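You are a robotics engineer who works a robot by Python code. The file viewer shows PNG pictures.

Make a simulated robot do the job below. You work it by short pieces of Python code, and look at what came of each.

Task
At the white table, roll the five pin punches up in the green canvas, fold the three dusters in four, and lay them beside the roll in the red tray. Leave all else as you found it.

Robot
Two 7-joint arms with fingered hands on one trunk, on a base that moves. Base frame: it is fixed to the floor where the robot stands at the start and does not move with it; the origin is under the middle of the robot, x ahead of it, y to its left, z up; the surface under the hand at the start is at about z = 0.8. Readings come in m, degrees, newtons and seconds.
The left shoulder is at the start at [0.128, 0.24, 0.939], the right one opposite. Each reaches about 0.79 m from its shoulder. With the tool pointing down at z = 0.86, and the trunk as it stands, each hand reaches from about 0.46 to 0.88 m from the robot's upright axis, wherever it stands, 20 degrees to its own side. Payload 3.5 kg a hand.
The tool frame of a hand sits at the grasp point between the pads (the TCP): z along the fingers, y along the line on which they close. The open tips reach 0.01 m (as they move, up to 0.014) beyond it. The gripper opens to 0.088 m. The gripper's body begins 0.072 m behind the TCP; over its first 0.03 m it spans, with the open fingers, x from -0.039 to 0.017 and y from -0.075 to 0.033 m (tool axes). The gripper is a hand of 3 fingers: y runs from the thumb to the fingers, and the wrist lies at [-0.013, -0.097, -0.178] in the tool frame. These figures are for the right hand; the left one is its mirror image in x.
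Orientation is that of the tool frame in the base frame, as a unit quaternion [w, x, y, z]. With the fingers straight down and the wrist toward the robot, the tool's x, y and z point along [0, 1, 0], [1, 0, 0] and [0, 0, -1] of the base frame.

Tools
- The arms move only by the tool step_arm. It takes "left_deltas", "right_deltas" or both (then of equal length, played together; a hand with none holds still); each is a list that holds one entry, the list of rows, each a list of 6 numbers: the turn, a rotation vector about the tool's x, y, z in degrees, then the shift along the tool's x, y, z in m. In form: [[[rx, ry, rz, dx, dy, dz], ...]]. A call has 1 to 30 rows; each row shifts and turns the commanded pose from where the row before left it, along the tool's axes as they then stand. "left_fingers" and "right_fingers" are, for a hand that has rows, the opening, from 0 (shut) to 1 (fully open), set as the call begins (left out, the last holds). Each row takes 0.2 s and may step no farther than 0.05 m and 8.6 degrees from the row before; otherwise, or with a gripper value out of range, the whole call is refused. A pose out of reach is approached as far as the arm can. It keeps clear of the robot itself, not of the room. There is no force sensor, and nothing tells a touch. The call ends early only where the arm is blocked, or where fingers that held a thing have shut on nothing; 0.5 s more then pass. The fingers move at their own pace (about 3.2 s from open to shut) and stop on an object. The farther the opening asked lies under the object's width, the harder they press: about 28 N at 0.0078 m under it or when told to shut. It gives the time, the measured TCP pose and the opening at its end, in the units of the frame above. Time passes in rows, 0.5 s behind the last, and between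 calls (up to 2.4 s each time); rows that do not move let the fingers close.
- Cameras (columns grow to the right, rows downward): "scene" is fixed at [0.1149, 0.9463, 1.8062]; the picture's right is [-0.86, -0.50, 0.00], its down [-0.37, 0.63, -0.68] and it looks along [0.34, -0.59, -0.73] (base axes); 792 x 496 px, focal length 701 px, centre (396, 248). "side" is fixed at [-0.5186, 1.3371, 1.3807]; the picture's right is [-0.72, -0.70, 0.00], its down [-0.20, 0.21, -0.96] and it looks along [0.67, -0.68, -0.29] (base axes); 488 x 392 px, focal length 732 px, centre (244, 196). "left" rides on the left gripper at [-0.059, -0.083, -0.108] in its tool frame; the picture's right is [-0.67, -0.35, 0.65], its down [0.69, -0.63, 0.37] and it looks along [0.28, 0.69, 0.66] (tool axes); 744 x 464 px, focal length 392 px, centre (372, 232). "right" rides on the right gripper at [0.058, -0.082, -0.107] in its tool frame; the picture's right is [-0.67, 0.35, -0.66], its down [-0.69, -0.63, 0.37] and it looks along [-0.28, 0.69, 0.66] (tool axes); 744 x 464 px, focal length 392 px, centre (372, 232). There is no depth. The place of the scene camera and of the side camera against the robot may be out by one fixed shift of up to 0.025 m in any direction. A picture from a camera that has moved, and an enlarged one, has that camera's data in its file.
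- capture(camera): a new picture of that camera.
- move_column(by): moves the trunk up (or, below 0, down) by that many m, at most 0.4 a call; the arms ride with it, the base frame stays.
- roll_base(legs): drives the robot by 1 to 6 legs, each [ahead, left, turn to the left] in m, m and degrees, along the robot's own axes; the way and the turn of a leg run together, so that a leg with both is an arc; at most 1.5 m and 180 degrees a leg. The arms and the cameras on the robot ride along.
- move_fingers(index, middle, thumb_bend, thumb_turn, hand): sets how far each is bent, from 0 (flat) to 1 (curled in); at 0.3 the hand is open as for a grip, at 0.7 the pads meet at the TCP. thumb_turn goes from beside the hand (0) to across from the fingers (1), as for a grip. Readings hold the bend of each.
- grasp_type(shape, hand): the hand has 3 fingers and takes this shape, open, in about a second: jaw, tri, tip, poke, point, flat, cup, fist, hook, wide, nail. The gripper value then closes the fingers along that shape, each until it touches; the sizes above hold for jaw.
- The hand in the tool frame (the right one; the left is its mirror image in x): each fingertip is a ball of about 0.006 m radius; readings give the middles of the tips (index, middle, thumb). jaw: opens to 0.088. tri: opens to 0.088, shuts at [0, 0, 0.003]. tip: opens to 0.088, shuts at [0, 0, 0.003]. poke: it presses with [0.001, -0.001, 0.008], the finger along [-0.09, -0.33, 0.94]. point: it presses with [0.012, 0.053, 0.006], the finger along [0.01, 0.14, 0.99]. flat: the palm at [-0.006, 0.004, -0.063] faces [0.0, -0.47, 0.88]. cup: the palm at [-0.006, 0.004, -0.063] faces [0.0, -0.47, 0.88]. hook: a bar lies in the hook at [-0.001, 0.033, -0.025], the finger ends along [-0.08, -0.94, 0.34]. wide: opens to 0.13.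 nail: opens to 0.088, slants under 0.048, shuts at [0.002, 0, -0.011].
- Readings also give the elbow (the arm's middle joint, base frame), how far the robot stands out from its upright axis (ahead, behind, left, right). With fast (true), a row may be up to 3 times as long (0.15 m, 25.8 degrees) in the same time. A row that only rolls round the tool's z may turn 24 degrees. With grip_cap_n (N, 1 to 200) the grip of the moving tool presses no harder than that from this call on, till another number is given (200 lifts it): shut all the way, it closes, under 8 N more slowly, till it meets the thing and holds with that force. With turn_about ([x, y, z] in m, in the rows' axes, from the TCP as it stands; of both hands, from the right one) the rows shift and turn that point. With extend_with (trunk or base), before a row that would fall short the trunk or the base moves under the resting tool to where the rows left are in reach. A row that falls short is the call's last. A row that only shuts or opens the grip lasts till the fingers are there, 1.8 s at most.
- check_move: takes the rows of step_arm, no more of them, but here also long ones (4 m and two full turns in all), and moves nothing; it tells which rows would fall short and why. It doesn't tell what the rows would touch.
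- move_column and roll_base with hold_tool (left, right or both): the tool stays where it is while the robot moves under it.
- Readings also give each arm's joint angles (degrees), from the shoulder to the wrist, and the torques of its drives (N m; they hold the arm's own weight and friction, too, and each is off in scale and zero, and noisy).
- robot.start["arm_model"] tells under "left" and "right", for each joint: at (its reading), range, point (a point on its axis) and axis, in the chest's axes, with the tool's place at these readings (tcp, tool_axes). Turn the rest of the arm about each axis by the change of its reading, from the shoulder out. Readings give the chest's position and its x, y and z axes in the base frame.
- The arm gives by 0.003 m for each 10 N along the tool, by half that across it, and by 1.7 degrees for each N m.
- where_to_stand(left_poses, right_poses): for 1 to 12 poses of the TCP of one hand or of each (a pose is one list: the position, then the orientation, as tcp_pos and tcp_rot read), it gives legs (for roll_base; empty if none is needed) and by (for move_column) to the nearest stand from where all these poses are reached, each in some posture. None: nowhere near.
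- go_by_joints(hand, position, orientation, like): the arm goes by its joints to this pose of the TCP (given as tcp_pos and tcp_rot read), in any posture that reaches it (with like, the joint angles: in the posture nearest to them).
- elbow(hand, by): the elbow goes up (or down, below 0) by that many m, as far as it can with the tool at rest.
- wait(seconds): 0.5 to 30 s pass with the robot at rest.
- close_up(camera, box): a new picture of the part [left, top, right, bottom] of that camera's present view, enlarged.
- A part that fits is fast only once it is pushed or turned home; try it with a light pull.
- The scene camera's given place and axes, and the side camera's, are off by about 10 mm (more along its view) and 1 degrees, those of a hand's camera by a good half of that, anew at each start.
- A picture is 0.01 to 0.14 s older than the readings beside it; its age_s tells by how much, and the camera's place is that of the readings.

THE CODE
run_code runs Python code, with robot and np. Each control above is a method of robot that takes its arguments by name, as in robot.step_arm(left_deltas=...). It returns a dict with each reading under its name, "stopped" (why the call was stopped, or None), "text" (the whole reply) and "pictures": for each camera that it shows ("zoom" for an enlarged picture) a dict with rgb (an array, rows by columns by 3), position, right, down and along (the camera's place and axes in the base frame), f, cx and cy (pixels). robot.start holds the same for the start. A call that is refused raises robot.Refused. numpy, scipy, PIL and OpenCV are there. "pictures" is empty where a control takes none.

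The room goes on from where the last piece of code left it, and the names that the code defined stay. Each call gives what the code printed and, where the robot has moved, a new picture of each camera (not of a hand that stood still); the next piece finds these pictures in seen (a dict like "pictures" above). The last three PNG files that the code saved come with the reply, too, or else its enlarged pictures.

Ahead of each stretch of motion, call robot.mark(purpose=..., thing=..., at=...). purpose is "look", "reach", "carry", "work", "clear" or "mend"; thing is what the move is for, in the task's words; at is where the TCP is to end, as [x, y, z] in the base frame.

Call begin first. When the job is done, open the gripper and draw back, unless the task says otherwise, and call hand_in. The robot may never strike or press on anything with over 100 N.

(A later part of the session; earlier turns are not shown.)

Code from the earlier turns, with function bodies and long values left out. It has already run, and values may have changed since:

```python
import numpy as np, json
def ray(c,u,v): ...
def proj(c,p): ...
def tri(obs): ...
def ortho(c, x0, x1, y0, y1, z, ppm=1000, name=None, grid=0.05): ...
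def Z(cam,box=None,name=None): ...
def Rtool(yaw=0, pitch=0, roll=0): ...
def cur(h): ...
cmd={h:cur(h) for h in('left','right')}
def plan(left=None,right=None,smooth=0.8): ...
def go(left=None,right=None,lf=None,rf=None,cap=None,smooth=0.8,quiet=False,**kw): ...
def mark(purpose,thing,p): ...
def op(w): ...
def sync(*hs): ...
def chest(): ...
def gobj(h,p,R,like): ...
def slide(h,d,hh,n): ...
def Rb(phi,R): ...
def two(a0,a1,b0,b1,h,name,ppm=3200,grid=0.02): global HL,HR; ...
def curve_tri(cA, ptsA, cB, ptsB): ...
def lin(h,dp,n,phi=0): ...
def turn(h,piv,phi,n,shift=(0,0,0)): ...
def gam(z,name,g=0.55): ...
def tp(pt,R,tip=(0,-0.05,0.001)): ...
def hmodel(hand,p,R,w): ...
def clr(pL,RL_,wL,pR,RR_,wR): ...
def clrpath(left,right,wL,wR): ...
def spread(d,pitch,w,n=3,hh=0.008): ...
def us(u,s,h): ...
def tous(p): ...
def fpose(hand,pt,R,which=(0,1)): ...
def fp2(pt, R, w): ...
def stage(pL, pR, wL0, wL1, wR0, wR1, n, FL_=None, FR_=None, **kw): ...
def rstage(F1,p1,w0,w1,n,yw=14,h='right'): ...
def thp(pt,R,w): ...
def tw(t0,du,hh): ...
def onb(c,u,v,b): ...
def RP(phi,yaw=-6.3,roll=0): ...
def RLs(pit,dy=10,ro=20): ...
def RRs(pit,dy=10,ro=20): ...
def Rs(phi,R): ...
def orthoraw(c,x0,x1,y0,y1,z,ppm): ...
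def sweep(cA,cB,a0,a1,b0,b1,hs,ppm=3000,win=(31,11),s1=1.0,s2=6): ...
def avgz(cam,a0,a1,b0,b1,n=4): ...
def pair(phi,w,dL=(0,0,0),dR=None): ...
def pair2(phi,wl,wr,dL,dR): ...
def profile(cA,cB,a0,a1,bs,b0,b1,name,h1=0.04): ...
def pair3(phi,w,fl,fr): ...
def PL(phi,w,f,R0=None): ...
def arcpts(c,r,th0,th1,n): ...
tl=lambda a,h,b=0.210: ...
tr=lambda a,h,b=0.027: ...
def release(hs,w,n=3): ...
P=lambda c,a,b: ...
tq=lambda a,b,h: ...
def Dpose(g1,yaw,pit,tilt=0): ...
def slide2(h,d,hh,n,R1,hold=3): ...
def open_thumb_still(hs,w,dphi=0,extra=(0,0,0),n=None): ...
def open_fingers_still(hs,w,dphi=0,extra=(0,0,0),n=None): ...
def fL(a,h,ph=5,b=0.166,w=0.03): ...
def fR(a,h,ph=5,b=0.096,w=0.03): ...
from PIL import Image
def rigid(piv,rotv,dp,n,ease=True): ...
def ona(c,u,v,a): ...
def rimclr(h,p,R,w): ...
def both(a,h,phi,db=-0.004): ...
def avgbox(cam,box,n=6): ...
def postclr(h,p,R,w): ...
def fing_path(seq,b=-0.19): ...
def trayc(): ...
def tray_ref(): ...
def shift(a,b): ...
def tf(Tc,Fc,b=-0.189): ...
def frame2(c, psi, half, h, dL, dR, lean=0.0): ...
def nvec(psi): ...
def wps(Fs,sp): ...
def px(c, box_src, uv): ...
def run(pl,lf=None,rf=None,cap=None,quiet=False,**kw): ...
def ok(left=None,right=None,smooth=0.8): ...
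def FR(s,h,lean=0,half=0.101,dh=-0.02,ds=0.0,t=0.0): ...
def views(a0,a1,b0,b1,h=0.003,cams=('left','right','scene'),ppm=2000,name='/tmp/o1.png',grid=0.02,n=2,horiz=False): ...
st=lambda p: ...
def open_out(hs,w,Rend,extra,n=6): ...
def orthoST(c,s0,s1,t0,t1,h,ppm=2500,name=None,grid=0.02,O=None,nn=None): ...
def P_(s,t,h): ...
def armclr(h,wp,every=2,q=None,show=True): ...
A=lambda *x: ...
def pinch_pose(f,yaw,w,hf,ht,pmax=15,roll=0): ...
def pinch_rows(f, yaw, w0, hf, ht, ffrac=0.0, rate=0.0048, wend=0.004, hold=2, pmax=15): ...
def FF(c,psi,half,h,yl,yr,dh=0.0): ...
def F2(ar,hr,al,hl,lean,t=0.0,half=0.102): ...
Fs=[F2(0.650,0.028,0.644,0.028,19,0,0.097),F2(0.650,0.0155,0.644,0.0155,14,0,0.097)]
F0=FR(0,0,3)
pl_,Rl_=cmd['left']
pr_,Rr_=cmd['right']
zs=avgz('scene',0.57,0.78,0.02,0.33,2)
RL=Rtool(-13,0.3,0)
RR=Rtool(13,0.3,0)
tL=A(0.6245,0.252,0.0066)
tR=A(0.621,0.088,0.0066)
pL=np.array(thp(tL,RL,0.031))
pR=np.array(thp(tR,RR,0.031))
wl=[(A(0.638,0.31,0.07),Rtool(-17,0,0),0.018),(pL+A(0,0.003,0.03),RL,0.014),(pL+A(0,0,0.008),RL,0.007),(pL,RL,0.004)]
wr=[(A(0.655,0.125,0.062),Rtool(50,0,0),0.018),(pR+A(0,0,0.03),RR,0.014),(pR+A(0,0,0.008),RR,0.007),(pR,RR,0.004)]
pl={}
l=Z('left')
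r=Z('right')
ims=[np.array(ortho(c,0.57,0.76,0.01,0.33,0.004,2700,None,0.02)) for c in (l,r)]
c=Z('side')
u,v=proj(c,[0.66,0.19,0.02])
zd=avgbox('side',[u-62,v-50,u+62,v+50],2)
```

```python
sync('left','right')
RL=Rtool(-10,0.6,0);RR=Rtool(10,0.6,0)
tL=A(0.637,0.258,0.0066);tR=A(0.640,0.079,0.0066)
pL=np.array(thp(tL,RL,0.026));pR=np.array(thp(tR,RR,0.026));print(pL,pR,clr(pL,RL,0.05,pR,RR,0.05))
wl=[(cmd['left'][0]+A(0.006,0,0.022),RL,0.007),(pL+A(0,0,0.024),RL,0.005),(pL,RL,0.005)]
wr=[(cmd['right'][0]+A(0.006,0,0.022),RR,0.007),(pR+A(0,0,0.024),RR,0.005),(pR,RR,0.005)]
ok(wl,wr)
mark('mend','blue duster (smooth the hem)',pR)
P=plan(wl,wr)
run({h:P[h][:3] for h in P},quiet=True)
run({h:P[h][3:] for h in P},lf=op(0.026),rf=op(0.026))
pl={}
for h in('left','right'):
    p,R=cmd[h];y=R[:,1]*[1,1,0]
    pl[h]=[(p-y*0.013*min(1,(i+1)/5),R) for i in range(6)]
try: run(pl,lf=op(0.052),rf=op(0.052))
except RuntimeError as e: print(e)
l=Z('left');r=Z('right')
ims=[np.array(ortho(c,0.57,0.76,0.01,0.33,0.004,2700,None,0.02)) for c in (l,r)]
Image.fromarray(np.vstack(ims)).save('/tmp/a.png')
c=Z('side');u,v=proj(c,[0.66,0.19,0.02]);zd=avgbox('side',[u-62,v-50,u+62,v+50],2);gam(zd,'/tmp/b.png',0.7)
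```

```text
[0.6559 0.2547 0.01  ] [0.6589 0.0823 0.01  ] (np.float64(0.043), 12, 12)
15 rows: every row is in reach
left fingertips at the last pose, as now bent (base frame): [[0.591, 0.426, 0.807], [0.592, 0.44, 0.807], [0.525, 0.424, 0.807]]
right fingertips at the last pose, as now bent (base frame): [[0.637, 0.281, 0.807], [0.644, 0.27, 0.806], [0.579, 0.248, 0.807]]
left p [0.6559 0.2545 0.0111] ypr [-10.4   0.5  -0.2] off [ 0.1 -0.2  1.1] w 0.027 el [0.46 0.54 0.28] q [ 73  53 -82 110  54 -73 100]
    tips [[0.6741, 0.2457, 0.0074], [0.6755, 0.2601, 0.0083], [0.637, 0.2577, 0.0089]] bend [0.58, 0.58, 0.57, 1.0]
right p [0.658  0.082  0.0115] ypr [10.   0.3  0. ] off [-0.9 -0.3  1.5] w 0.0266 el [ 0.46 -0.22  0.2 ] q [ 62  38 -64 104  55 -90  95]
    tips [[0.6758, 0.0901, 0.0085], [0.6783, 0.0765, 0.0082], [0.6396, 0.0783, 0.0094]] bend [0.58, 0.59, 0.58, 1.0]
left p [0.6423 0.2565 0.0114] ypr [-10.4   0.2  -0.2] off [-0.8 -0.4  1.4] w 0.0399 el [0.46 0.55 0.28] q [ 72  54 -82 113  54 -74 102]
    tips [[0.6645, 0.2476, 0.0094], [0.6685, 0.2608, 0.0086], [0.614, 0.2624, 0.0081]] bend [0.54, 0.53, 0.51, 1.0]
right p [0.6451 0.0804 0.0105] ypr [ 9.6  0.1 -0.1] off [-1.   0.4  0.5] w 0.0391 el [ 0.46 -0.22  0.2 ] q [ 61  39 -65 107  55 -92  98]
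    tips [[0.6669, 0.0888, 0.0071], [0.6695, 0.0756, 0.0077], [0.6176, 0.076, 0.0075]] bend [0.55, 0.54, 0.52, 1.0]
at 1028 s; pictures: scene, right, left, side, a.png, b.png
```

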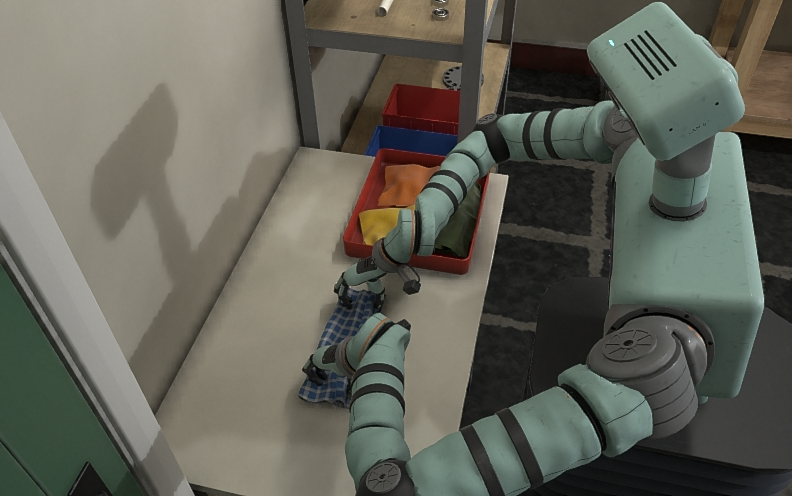

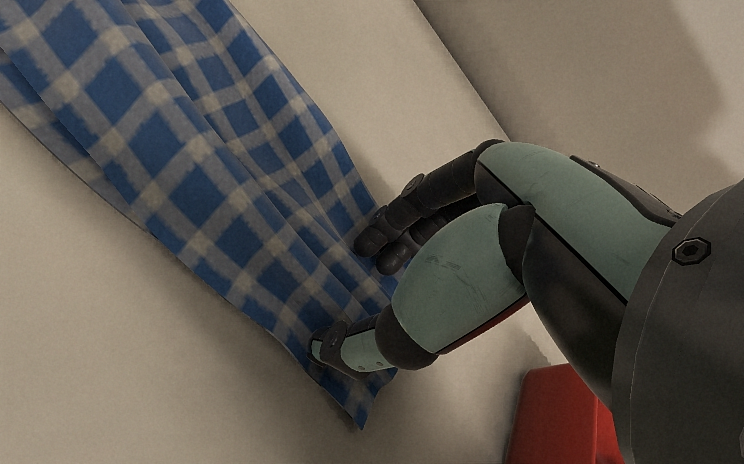

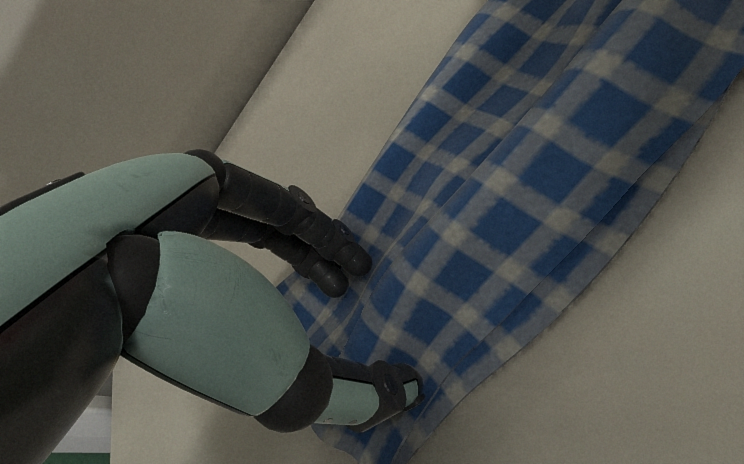

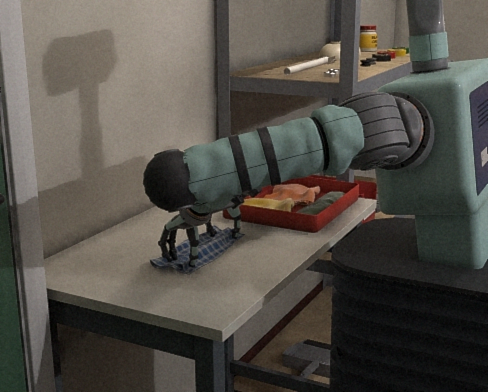

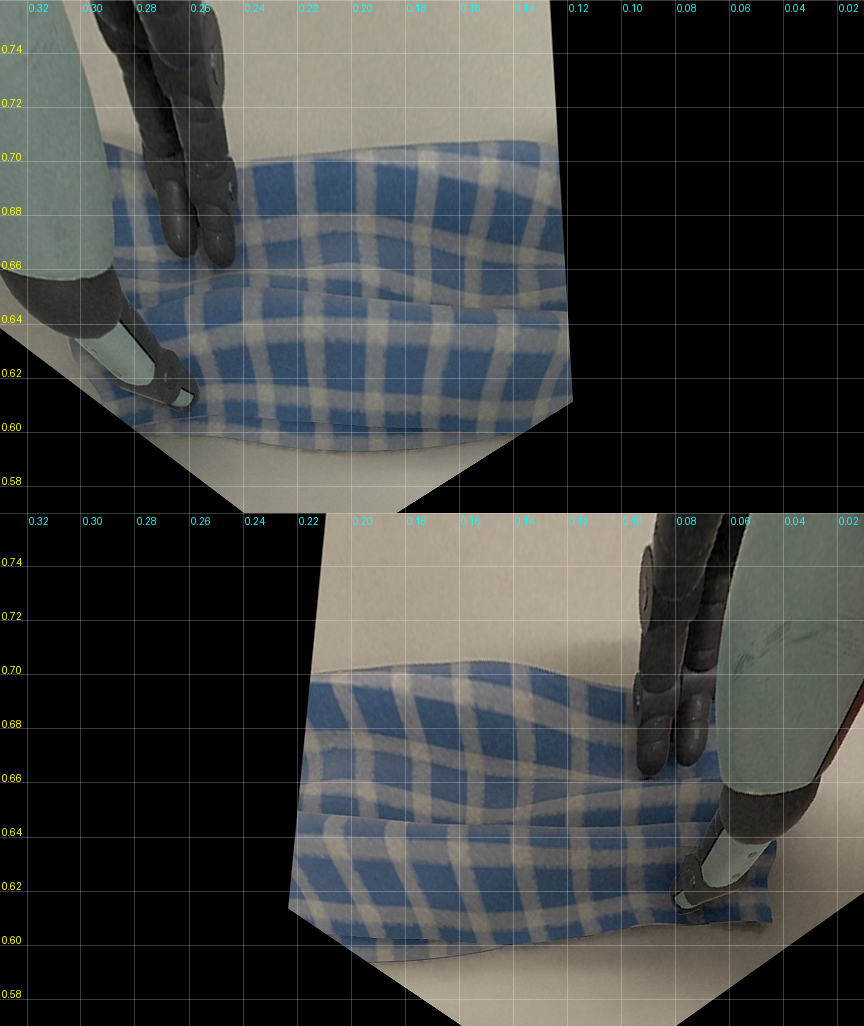

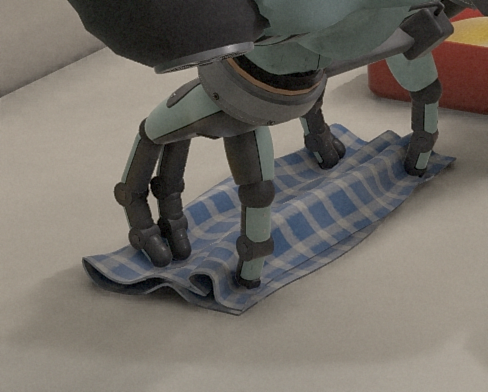

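```python
pl={}
for h in('left','right'):
    p,R=cmd[h];y=R[:,1]*[1,1,0]
    pl[h]=[(p+y*0.014*min(1,(i+1)/7)+A(0,0,0.0003),R) for i in range(9)]
mark('mend','blue duster (smooth the hem)',pl['right'][-1][0])
try: run(pl,lf=op(0.068),rf=op(0.068),cap=20)
except RuntimeError as e: print(e)
l=Z('left');r=Z('right')
ims=[np.array(ortho(c,0.57,0.76,0.01,0.33,0.004,2700,None,0.02)) for c in (l,r)]
Image.fromarray(np.vstack(ims)).save('/tmp/a.png')
c=Z('side');u,v=proj(c,[0.66,0.19,0.02]);zd=avgbox('side',[u-62,v-50,u+62,v+50],2);gam(zd,'/tmp/b.png',0.7)
```

```text
left p [0.6567 0.2543 0.0111] ypr [-10.4   0.2  -0.2] off [-0.1 -0.2  0.8] w 0.0604 el [0.46 0.54 0.28] q [ 74  53 -82 110  55 -72 100]
    tips [[0.6886, 0.2434, 0.0072], [0.6927, 0.2566, 0.0079], [0.6203, 0.2609, 0.0081]] bend [0.44, 0.44, 0.42, 0.99]
right p [0.6596 0.0829 0.0104] ypr [ 9.5  0.3 -0.1] off [-0.2  0.4  0.1] w 0.0524 el [ 0.46 -0.21  0.2 ] q [ 62  38 -64 104  55 -90  96]
    tips [[0.6899, 0.0927, 0.0082], [0.696, 0.0799, 0.0074], [0.6273, 0.0773, 0.0082]] bend [0.47, 0.43, 0.47, 1.0]
at 1031 s; pictures: scene, right, left, side, a.png, b.png
```

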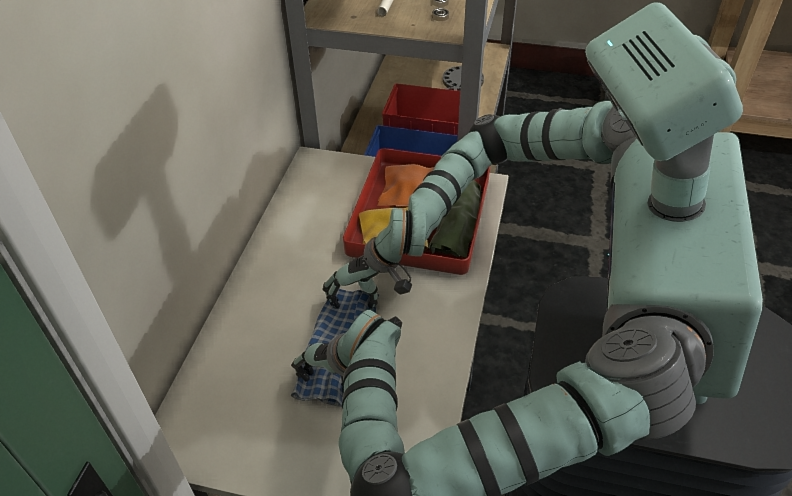

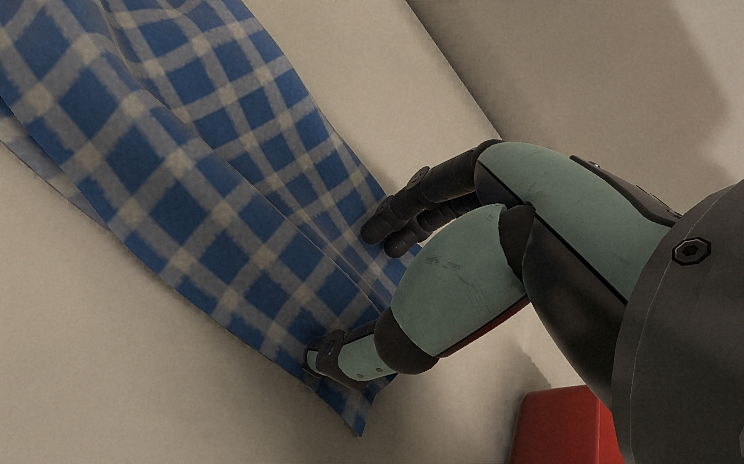

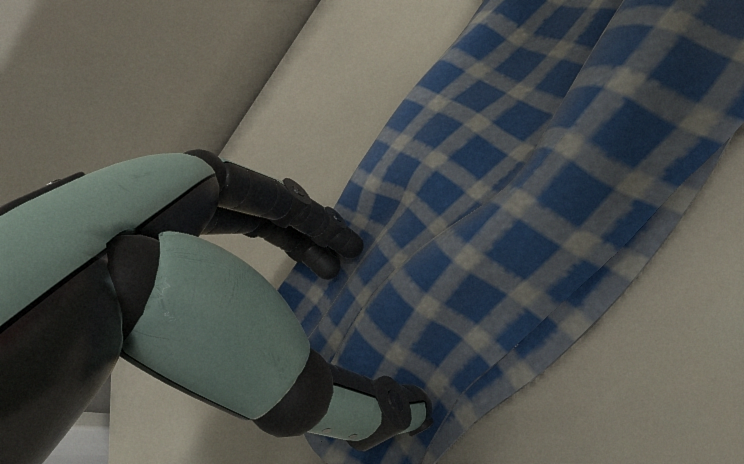

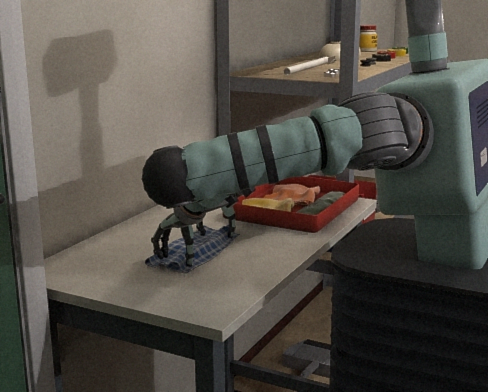

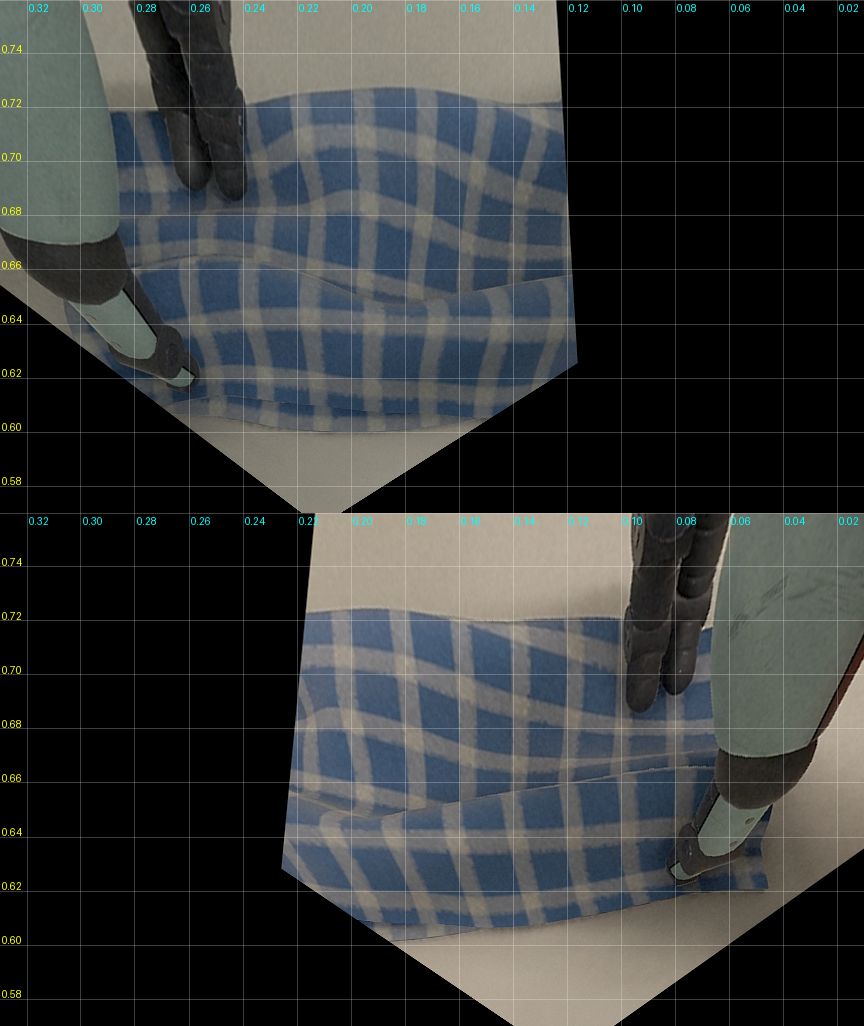

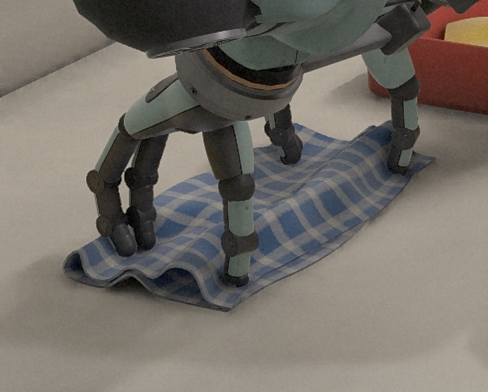

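```python
import inspect
print(cur('left'),cur('right'))
```

```text
(array([0.6567, 0.2543, 0.0111]), array([[ 0.1799,  0.9837,  0.0021],
       [ 0.9837, -0.1799, -0.0034],
       [-0.003 ,  0.0027, -1.    ]])) (array([0.6596, 0.0829, 0.0104]), array([[-0.1656,  0.9862,  0.0056],
       [ 0.9862,  0.1656, -0.0003],
       [-0.0013,  0.0055, -1.    ]]))
at 1031 s; pictures: none, as the robot has not moved
```

```python
sync('left','right')
pl_,Rl_=cmd['left'];pr_,Rr_=cmd['right']
wl=[(pl_+A(0,0,0.03),Rl_,0.010),(A(0.645,0.31,0.07),Rtool(-16,0,0),0.02),(A(0.63,0.38,0.09),Rtool(-22,0,0),0.02)]
wr=[(pr_+A(0,0,0.03),Rr_,0.010),(A(0.661,0.11,0.055),Rtool(40,0,0),0.02),(A(0.663,0.169,0.05),Rtool(90,0.3,0),0.02)]
print(ok(wl,wr))
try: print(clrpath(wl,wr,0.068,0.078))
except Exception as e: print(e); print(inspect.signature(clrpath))
q,o=armclr('right',wr,3)
```

```text
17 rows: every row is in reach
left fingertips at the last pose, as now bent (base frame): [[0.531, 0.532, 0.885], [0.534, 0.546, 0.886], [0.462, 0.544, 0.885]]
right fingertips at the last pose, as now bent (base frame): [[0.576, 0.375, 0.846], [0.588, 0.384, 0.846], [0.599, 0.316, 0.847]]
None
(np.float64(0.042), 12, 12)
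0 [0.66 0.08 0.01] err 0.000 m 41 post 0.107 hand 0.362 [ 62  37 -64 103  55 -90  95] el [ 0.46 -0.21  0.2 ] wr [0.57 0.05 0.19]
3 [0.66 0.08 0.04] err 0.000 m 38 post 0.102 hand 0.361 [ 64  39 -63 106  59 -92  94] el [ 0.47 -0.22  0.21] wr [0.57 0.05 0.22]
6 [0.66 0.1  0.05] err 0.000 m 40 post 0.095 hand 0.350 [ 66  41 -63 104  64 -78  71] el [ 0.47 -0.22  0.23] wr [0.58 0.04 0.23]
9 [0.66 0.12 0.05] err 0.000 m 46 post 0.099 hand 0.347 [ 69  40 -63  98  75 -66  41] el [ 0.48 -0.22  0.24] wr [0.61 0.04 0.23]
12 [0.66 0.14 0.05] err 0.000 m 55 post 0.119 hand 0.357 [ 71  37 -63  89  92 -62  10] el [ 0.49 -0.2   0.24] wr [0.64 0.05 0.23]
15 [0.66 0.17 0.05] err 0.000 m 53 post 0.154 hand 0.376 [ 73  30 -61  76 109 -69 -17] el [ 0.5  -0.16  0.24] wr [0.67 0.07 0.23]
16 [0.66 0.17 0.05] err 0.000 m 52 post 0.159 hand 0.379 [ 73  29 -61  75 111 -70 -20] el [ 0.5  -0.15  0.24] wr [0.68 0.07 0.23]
at 1031 s; pictures: scene, side
```

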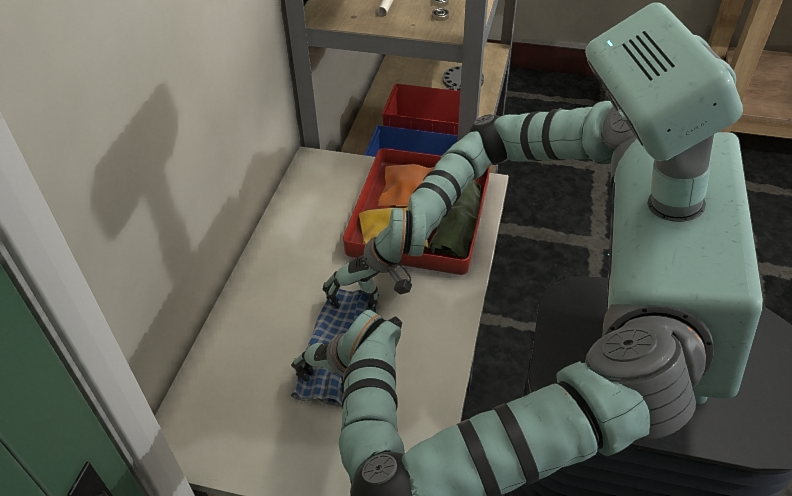

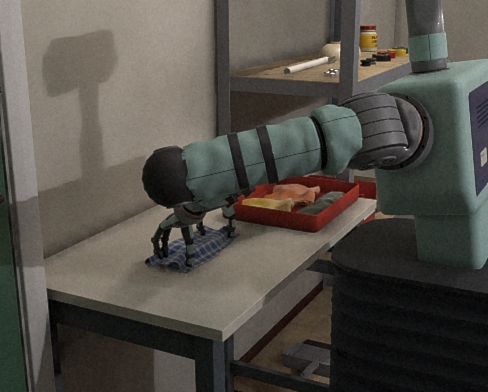

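```python
mark('reach','blue duster (middle of the folded strip)',(0.663,0.169,0.05))
go(left=wl,right=wr,rf=op(0.078))
vv=views(0.57,0.76,0.01,0.33,h=0.005,cams=('left','right','scene'),ppm=2200,name='/tmp/o1.png')
```

```text
left p [0.6294 0.381  0.0887] ypr [-21.5   0.4  -0.1] off [-0.6  1.  -1.3] w 0.0707 el [0.37 0.64 0.36] q [ 74  83 -79 122  68 -50  66]
    tips [[0.6648, 0.3623, 0.0848], [0.6704, 0.3747, 0.0861], [0.5912, 0.3962, 0.0854]] bend [0.39, 0.39, 0.38, 0.98]
right p [0.6634 0.1684 0.0495] ypr [89.9 -0.   0. ] off [ 0.4 -0.6 -0.5] w 0.0768 el [ 0.5  -0.16  0.24] q [ 73  29 -61  76 110 -70 -19]
    tips [[0.6582, 0.2129, 0.0452], [0.6729, 0.2121, 0.0463], [0.663, 0.1226, 0.0466]] bend [0.34, 0.35, 0.36, 0.98]
at 1035 s; pictures: scene, right, left, side, o1.png
```

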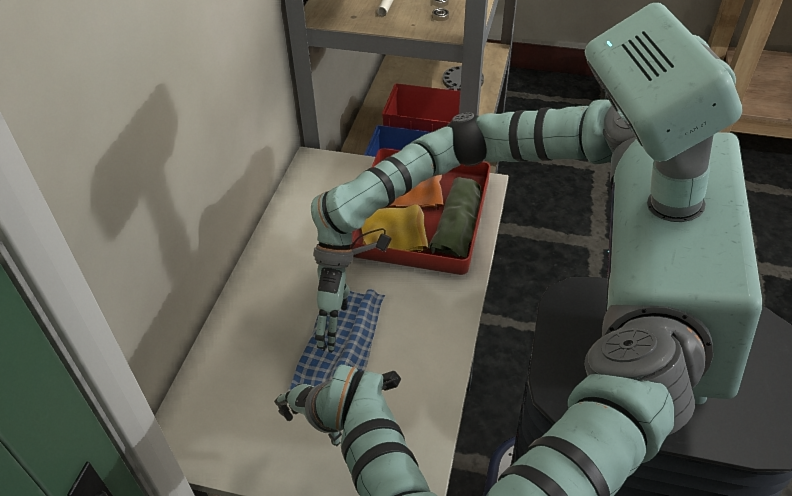

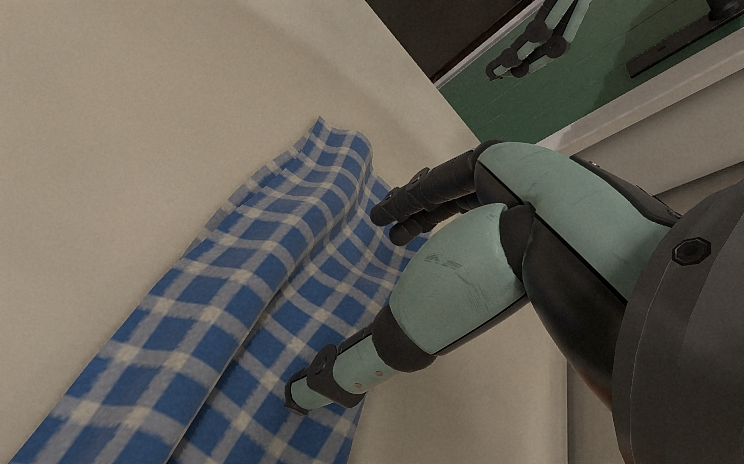

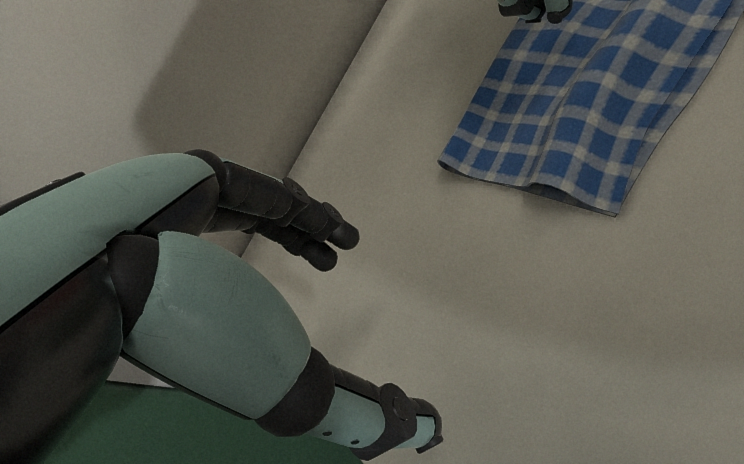

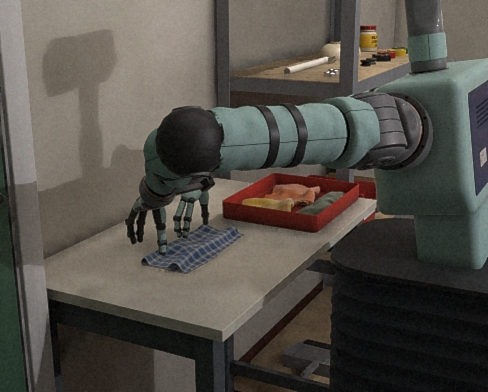

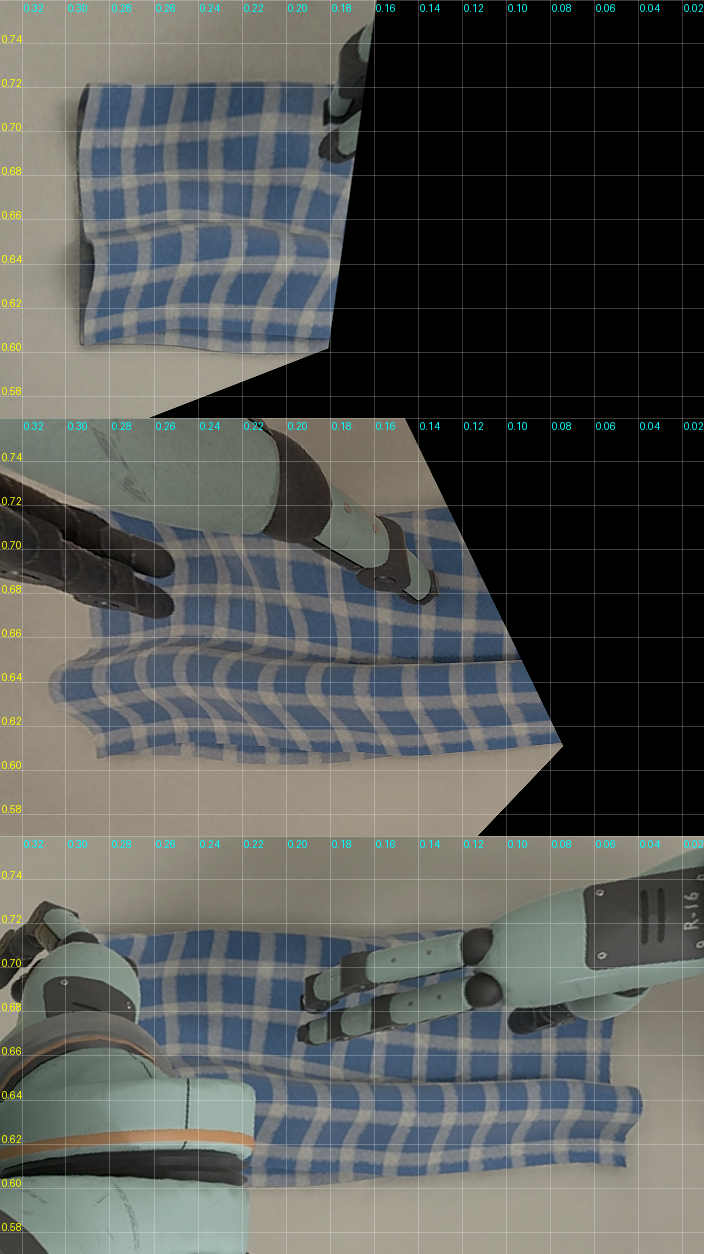

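```python
yaw=90.
p0=A(0.664,0.171,0.0096)
mark('reach','blue duster (middle of the folded strip)',p0)
go(right=[(p0+A(0,0,0.012),Rtool(yaw,0.3,0),0.012),(p0,Rtool(yaw,0.3,0),0.004)])
rows=[(p0+A(0,0,0.0004*min(1,i/5)),Rtool(yaw,0.3-0.6*min(1,i/10),0)) for i in range(18)]
try: run({'right':rows},rf=0,cap=7)
except RuntimeError as e: print(e)
z=avgbox('right',[150,80,560,400],3);gam(z,'/tmp/a.png',0.7)
z=avgbox('left',[380,0,744,230],3);gam(z,'/tmp/b.png',0.7)
```

```text
right p [0.6639 0.171  0.0095] ypr [89.9  0.1 -0. ] off [-0.1 -0.  -0.1] w 0.0768 el [ 0.49 -0.15  0.22] q [ 70  26 -61  72 107 -68 -24]
    tips [[0.6586, 0.2155, 0.0053], [0.6733, 0.2147, 0.0064], [0.6635, 0.1252, 0.0065]] bend [0.34, 0.35, 0.36, 0.98]
right p [0.6642 0.1707 0.0106] ypr [90.4 -0.5 -0. ] off [ 0.2 -0.3  0.6] w 0.0 el [ 0.49 -0.15  0.22] q [ 70  26 -61  72 107 -68 -24]
    tips [[0.6598, 0.1727, 0.0076], [0.6737, 0.1731, 0.0063], [0.6644, 0.1595, 0.0081]] bend [0.71, 0.71, 0.67, 1.0]
at 1044 s; pictures: scene, right, side, a.png, b.png
```

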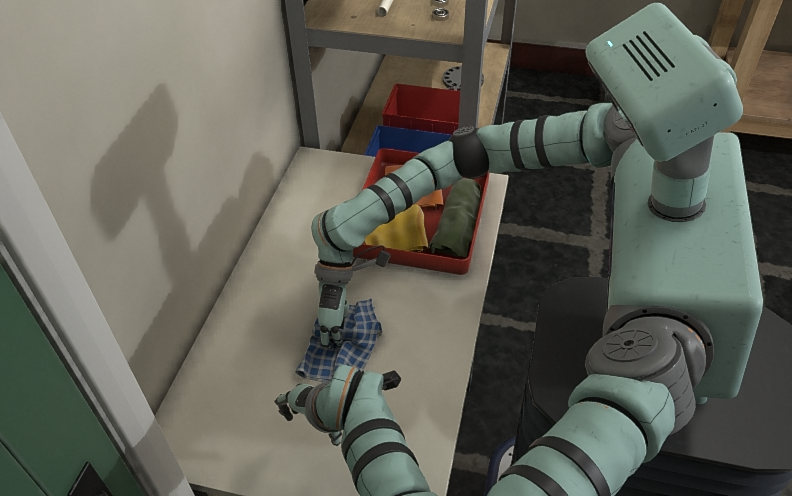

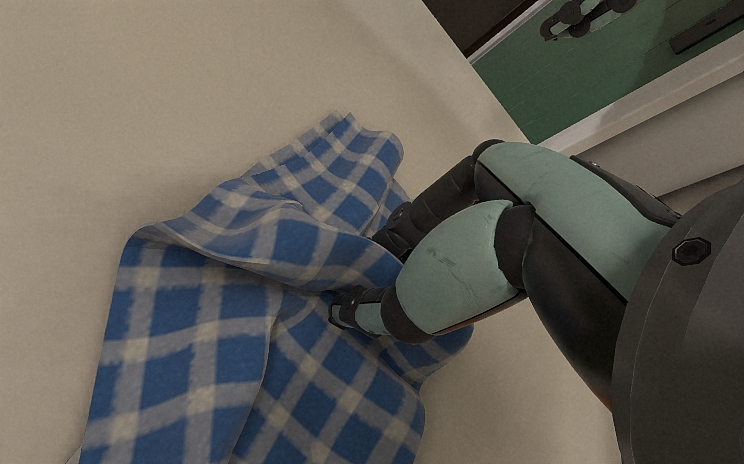

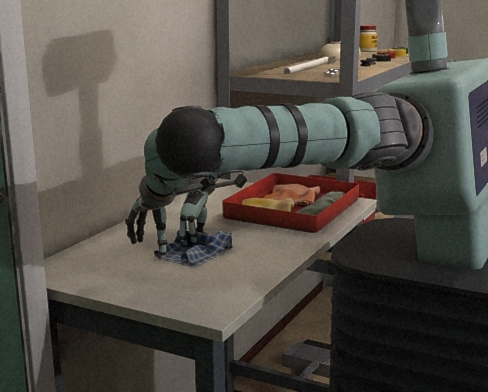

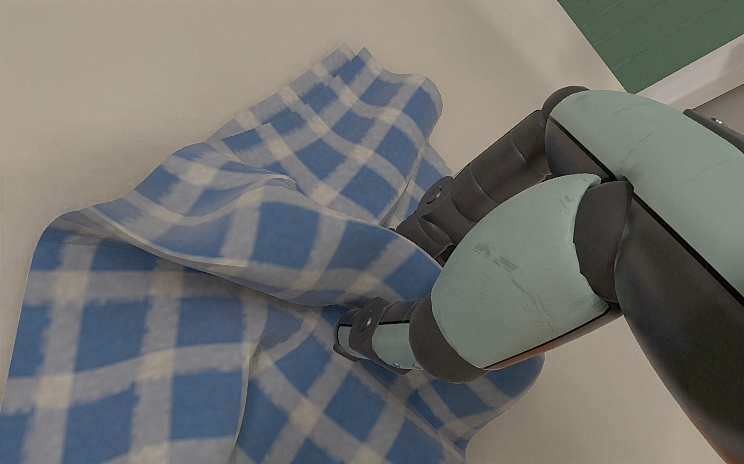

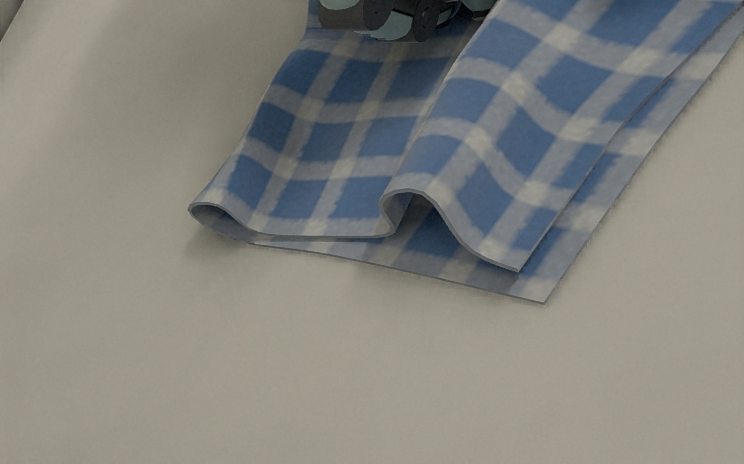

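```python
vv=views(0.57,0.76,0.01,0.33,h=0.002,cams=('left','right','scene'),ppm=2200,name='/tmp/o1.png')
z=avgbox('side',[140,200,260,290],4);gam(z,'/tmp/a.png',0.6)
```

```text
at 1044 s; pictures: o1.png, a.png
```

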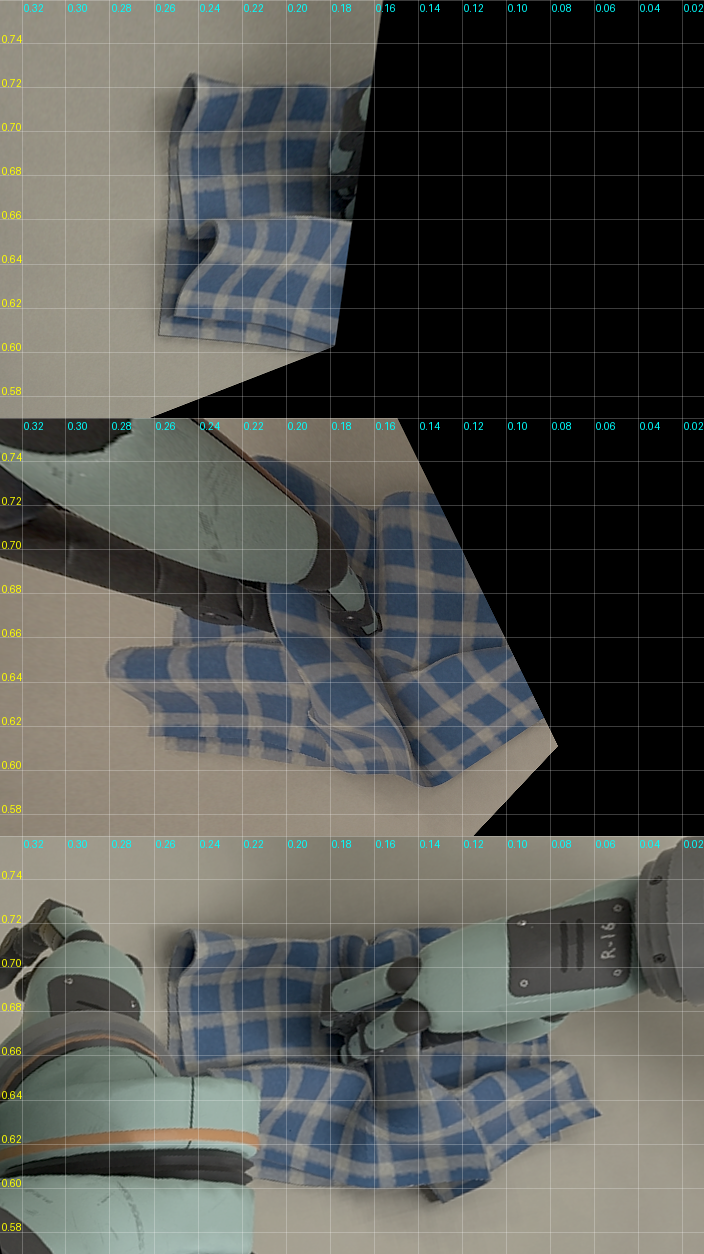

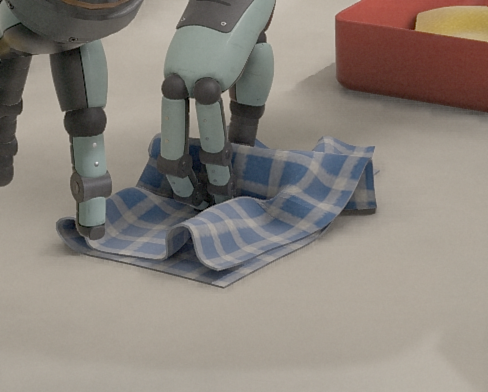

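```python
sync('right')
p,R=cmd['right']
wr=[(A(0.664,0.170,0.05),Rtool(90,0,0),0.008),(A(0.666,0.160,0.11),Rtool(60,10,0),0.012),(A(0.670,0.12,0.16),Rtool(25,22,0),0.014),(A(0.674,0.06,0.18),Rtool(0,28,0),0.014)]
print(ok(None,wr))
q,o=armclr('right',wr+[(A(0.686,-0.185,0.175),Rtool(0,28,0),0.018),(A(0.686,-0.185,0.14),Rtool(0,28,0),0.008)],4)
```

```text
22 rows: every row is in reach
right fingertips at the last pose, as now bent (base frame): [[0.632, 0.251, 0.977], [0.637, 0.238, 0.976], [0.622, 0.243, 0.971]]
None
0 [0.66 0.17 0.01] err 0.000 m 49 post 0.172 hand 0.383 [ 70  26 -61  70 108 -69 -24] el [ 0.49 -0.14  0.22] wr [0.68 0.08 0.19]
4 [0.66 0.17 0.04] err 0.000 m 51 post 0.164 hand 0.381 [ 73  28 -60  74 110 -71 -20] el [ 0.5  -0.15  0.23] wr [0.68 0.07 0.22]
8 [0.67 0.16 0.09] err 0.000 m 54 post 0.120 hand 0.359 [ 72  37 -60  90  93 -59   6] el [ 0.49 -0.19  0.25] wr [0.64 0.05 0.25]
12 [0.67 0.14 0.13] err 0.000 m 36 post 0.089 hand 0.345 [ 69  43 -58 108  63 -62  51] el [ 0.47 -0.23  0.25] wr [0.58 0.04 0.28]
16 [0.67 0.11 0.16] err 0.000 m 24 post 0.090 hand 0.350 [ 64  42 -53 120  46 -88  88] el [ 0.46 -0.23  0.22] wr [0.53 0.04 0.29]
20 [0.67 0.06 0.18] err 0.000 m 20 post 0.096 hand 0.350 [  60   39  -49  124   44 -114  107] el [ 0.46 -0.23  0.2 ] wr [0.51 0.04 0.29]
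24 [ 0.68 -0.01  0.18] err 0.000 m 15 post 0.065 hand 0.283 [  55   53  -45  129   43 -103  103] el [ 0.42 -0.29  0.22] wr [ 0.51 -0.03  0.29]
28 [ 0.68 -0.08  0.18] err 0.000 m 15 post 0.079 hand 0.212 [ 48  67 -41 129  42 -86  97] el [ 0.37 -0.35  0.26] wr [ 0.51 -0.1   0.29]
32 [ 0.68 -0.15  0.18] err 0.000 m 17 post 0.078 hand 0.141 [ 41  81 -36 127  39 -67  92] el [ 0.32 -0.38  0.3 ] wr [ 0.52 -0.17  0.29]
36 [ 0.69 -0.18  0.16] err 0.000 m 20 post 0.069 hand 0.110 [ 36  84 -35 124  34 -57  91] el [ 0.3  -0.39  0.3 ] wr [ 0.52 -0.2   0.27]
39 [ 0.69 -0.18  0.14] err 0.000 m 21 post 0.069 hand 0.110 [ 34  82 -36 123  30 -57  92] el [ 0.3  -0.39  0.29] wr [ 0.52 -0.2   0.25]
at 1044 s; pictures: scene, side
```

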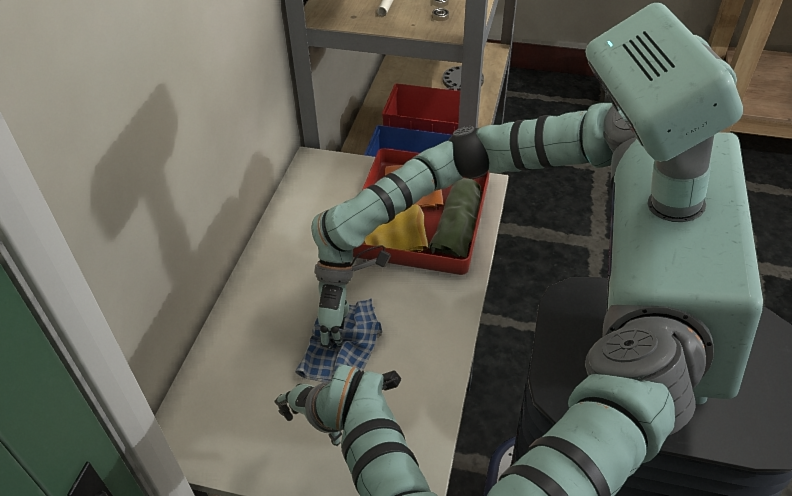

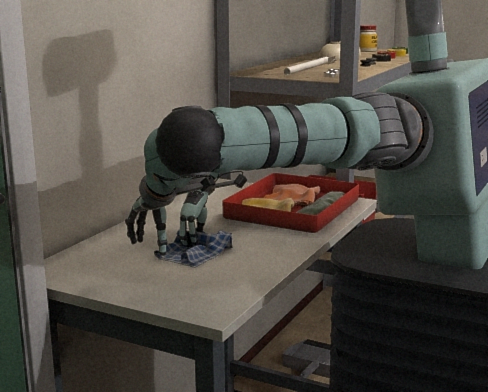

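```python
wr=[(A(0.664,0.170,0.065),Rtool(90,0,0),0.008),(A(0.666,0.160,0.12),Rtool(62,8,0),0.011),(A(0.670,0.12,0.16),Rtool(25,21,0),0.013),(A(0.674,0.06,0.18),Rtool(0,28,0),0.013)]
mark('carry','blue duster',(0.674,0.06,0.18))
try: go(right=wr)
except RuntimeError as e: print(e)
z=avgbox('side',[150,130,330,275],4);gam(z,'/tmp/a.png',0.6)
z=avgbox('scene',[280,130,520,330],4);gam(z,'/tmp/b.png',0.7)
z=avgbox('left',[300,0,744,280],3);gam(z,'/tmp/c.png',0.7)
```

```text
right p [0.6739 0.0593 0.1786] ypr [-0.  27.8 -0.1] off [-0.1 -0.7 -1.4] w 0.0 el [ 0.46 -0.22  0.21] q [  61   39  -50  125   45 -117  110]
    tips [[0.6772, 0.0637, 0.1769], [0.678, 0.0498, 0.1759], [0.6657, 0.0581, 0.1708]] bend [0.71, 0.71, 0.68, 1.0]
at 1049 s; pictures: scene, right, side, a.png, b.png, c.png
```

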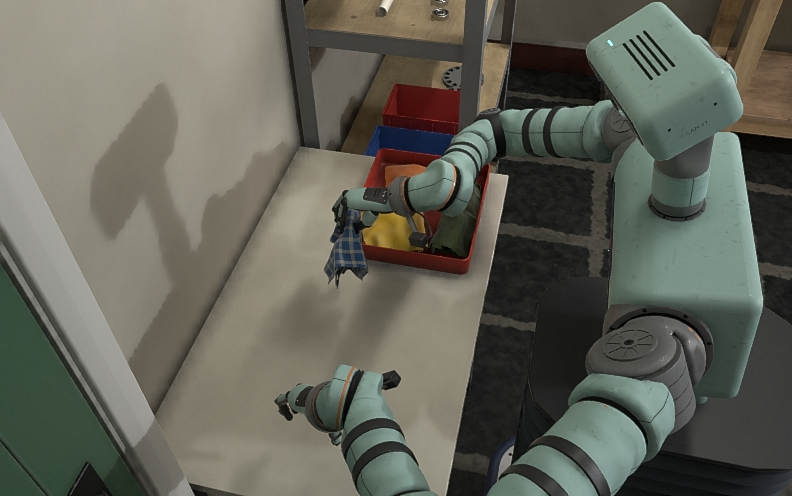

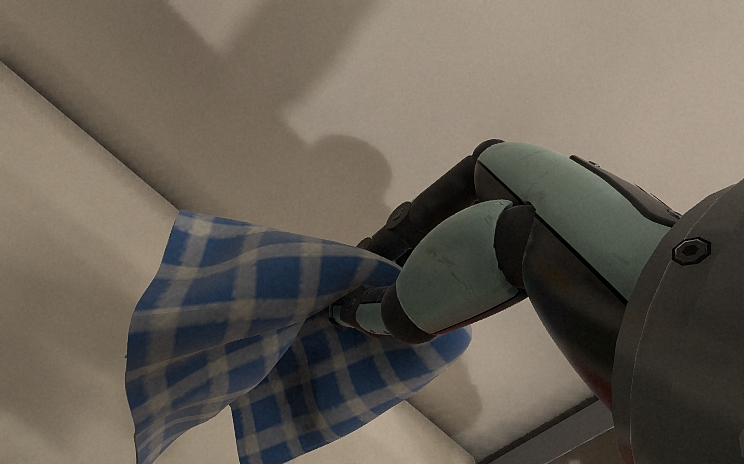

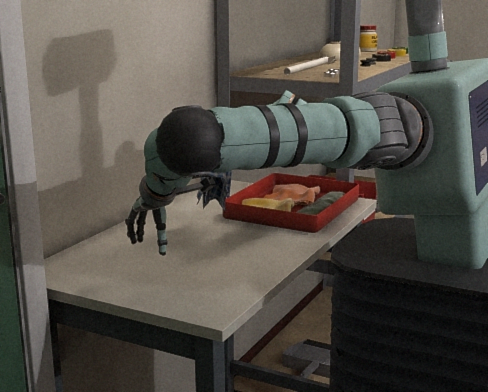

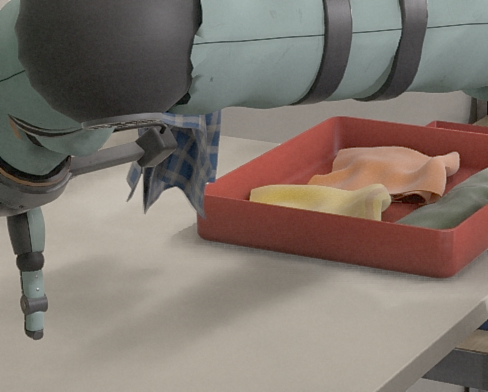

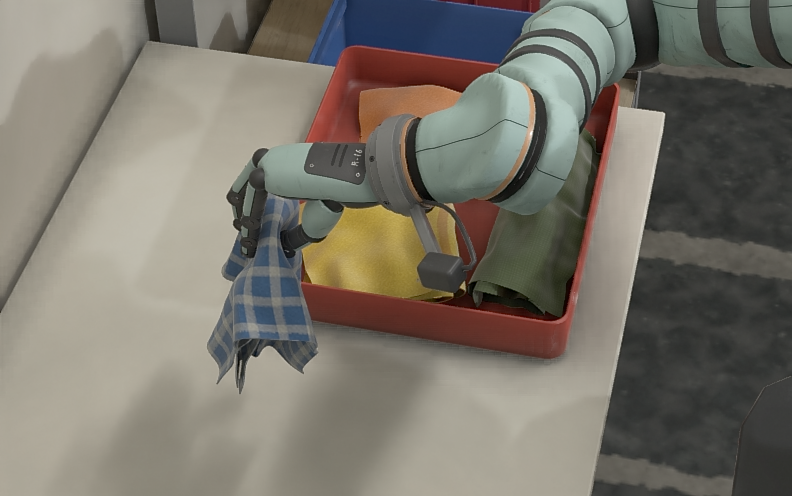

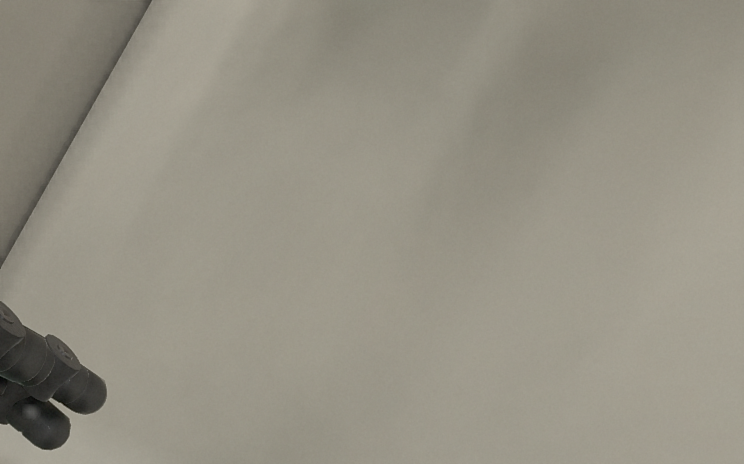

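```python
zs1=avgbox('side',[185,155,265,219],6);gam(zs1,'/tmp/a.png',0.55)
zs2=avgbox('scene',[300,195,420,295],6);gam(zs2,'/tmp/b.png',0.65)
zs3=avgbox('side',[230,160,350,256],6);gam(zs3,'/tmp/c.png',0.6)
print(zs1['rgb'].shape,zs2['rgb'].shape,zs3['rgb'].shape)
```

```text
(392, 488, 3) (496, 792, 3) (392, 488, 3)
at 1049 s; pictures: a.png, b.png, c.png
```

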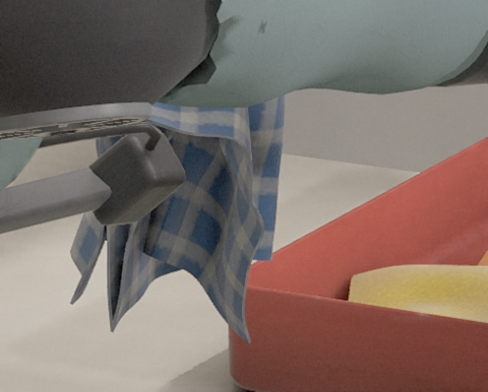

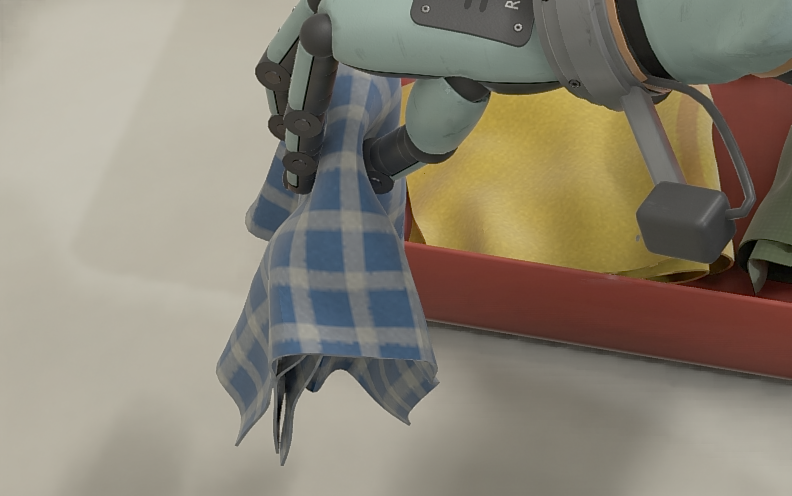

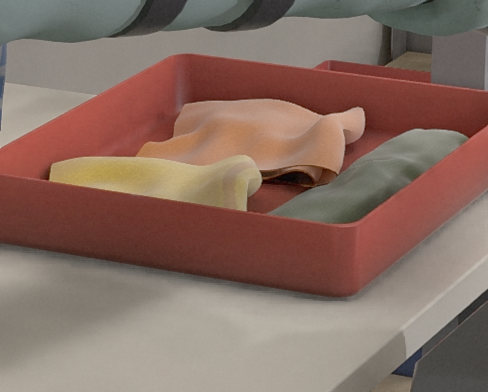

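```python
for nm,(u1,v1),(u2,v2) in (('far corner',(72,303),(237,445)),('mid corner',(112,332),(282,465)),('near corner',(249,342),(409,424)),('near hem',(262,215),(436,372))):
    print(nm,tri([(zs1,u1,v1),(zs2,u2,v2)]))
print(cur('right')[0])
zr=avgbox('right',[0,0,744,464],2)
for nm,(u,v) in (('top-left',(180,210)),('low',(137,460)),('fold',(470,335))):
    print(nm,ray(zr,u,v))
```

```text
far corner (array([0.6964, 0.1061, 0.0795]), array([0.0002, 0.0002]))
mid corner (array([0.6812, 0.1036, 0.0699]), array([0.0002, 0.0002]))
near corner (array([0.645 , 0.0666, 0.0606]), array([0.0001, 0.0001]))
near hem (array([0.6262, 0.0888, 0.1176]), array([0.0001, 0.0001]))
[0.6739 0.0593 0.1786]
top-left (array([0.5364, 0.1181, 0.2394]), array([ 0.8439,  0.0703, -0.5319]))
low (array([0.5364, 0.1181, 0.2394]), array([ 0.5293, -0.2152, -0.8207]))
fold (array([0.5364, 0.1181, 0.2394]), array([ 0.767, -0.599, -0.23 ]))
at 1049 s; pictures: 2573_zoom.png, 2574_zoom.png
```

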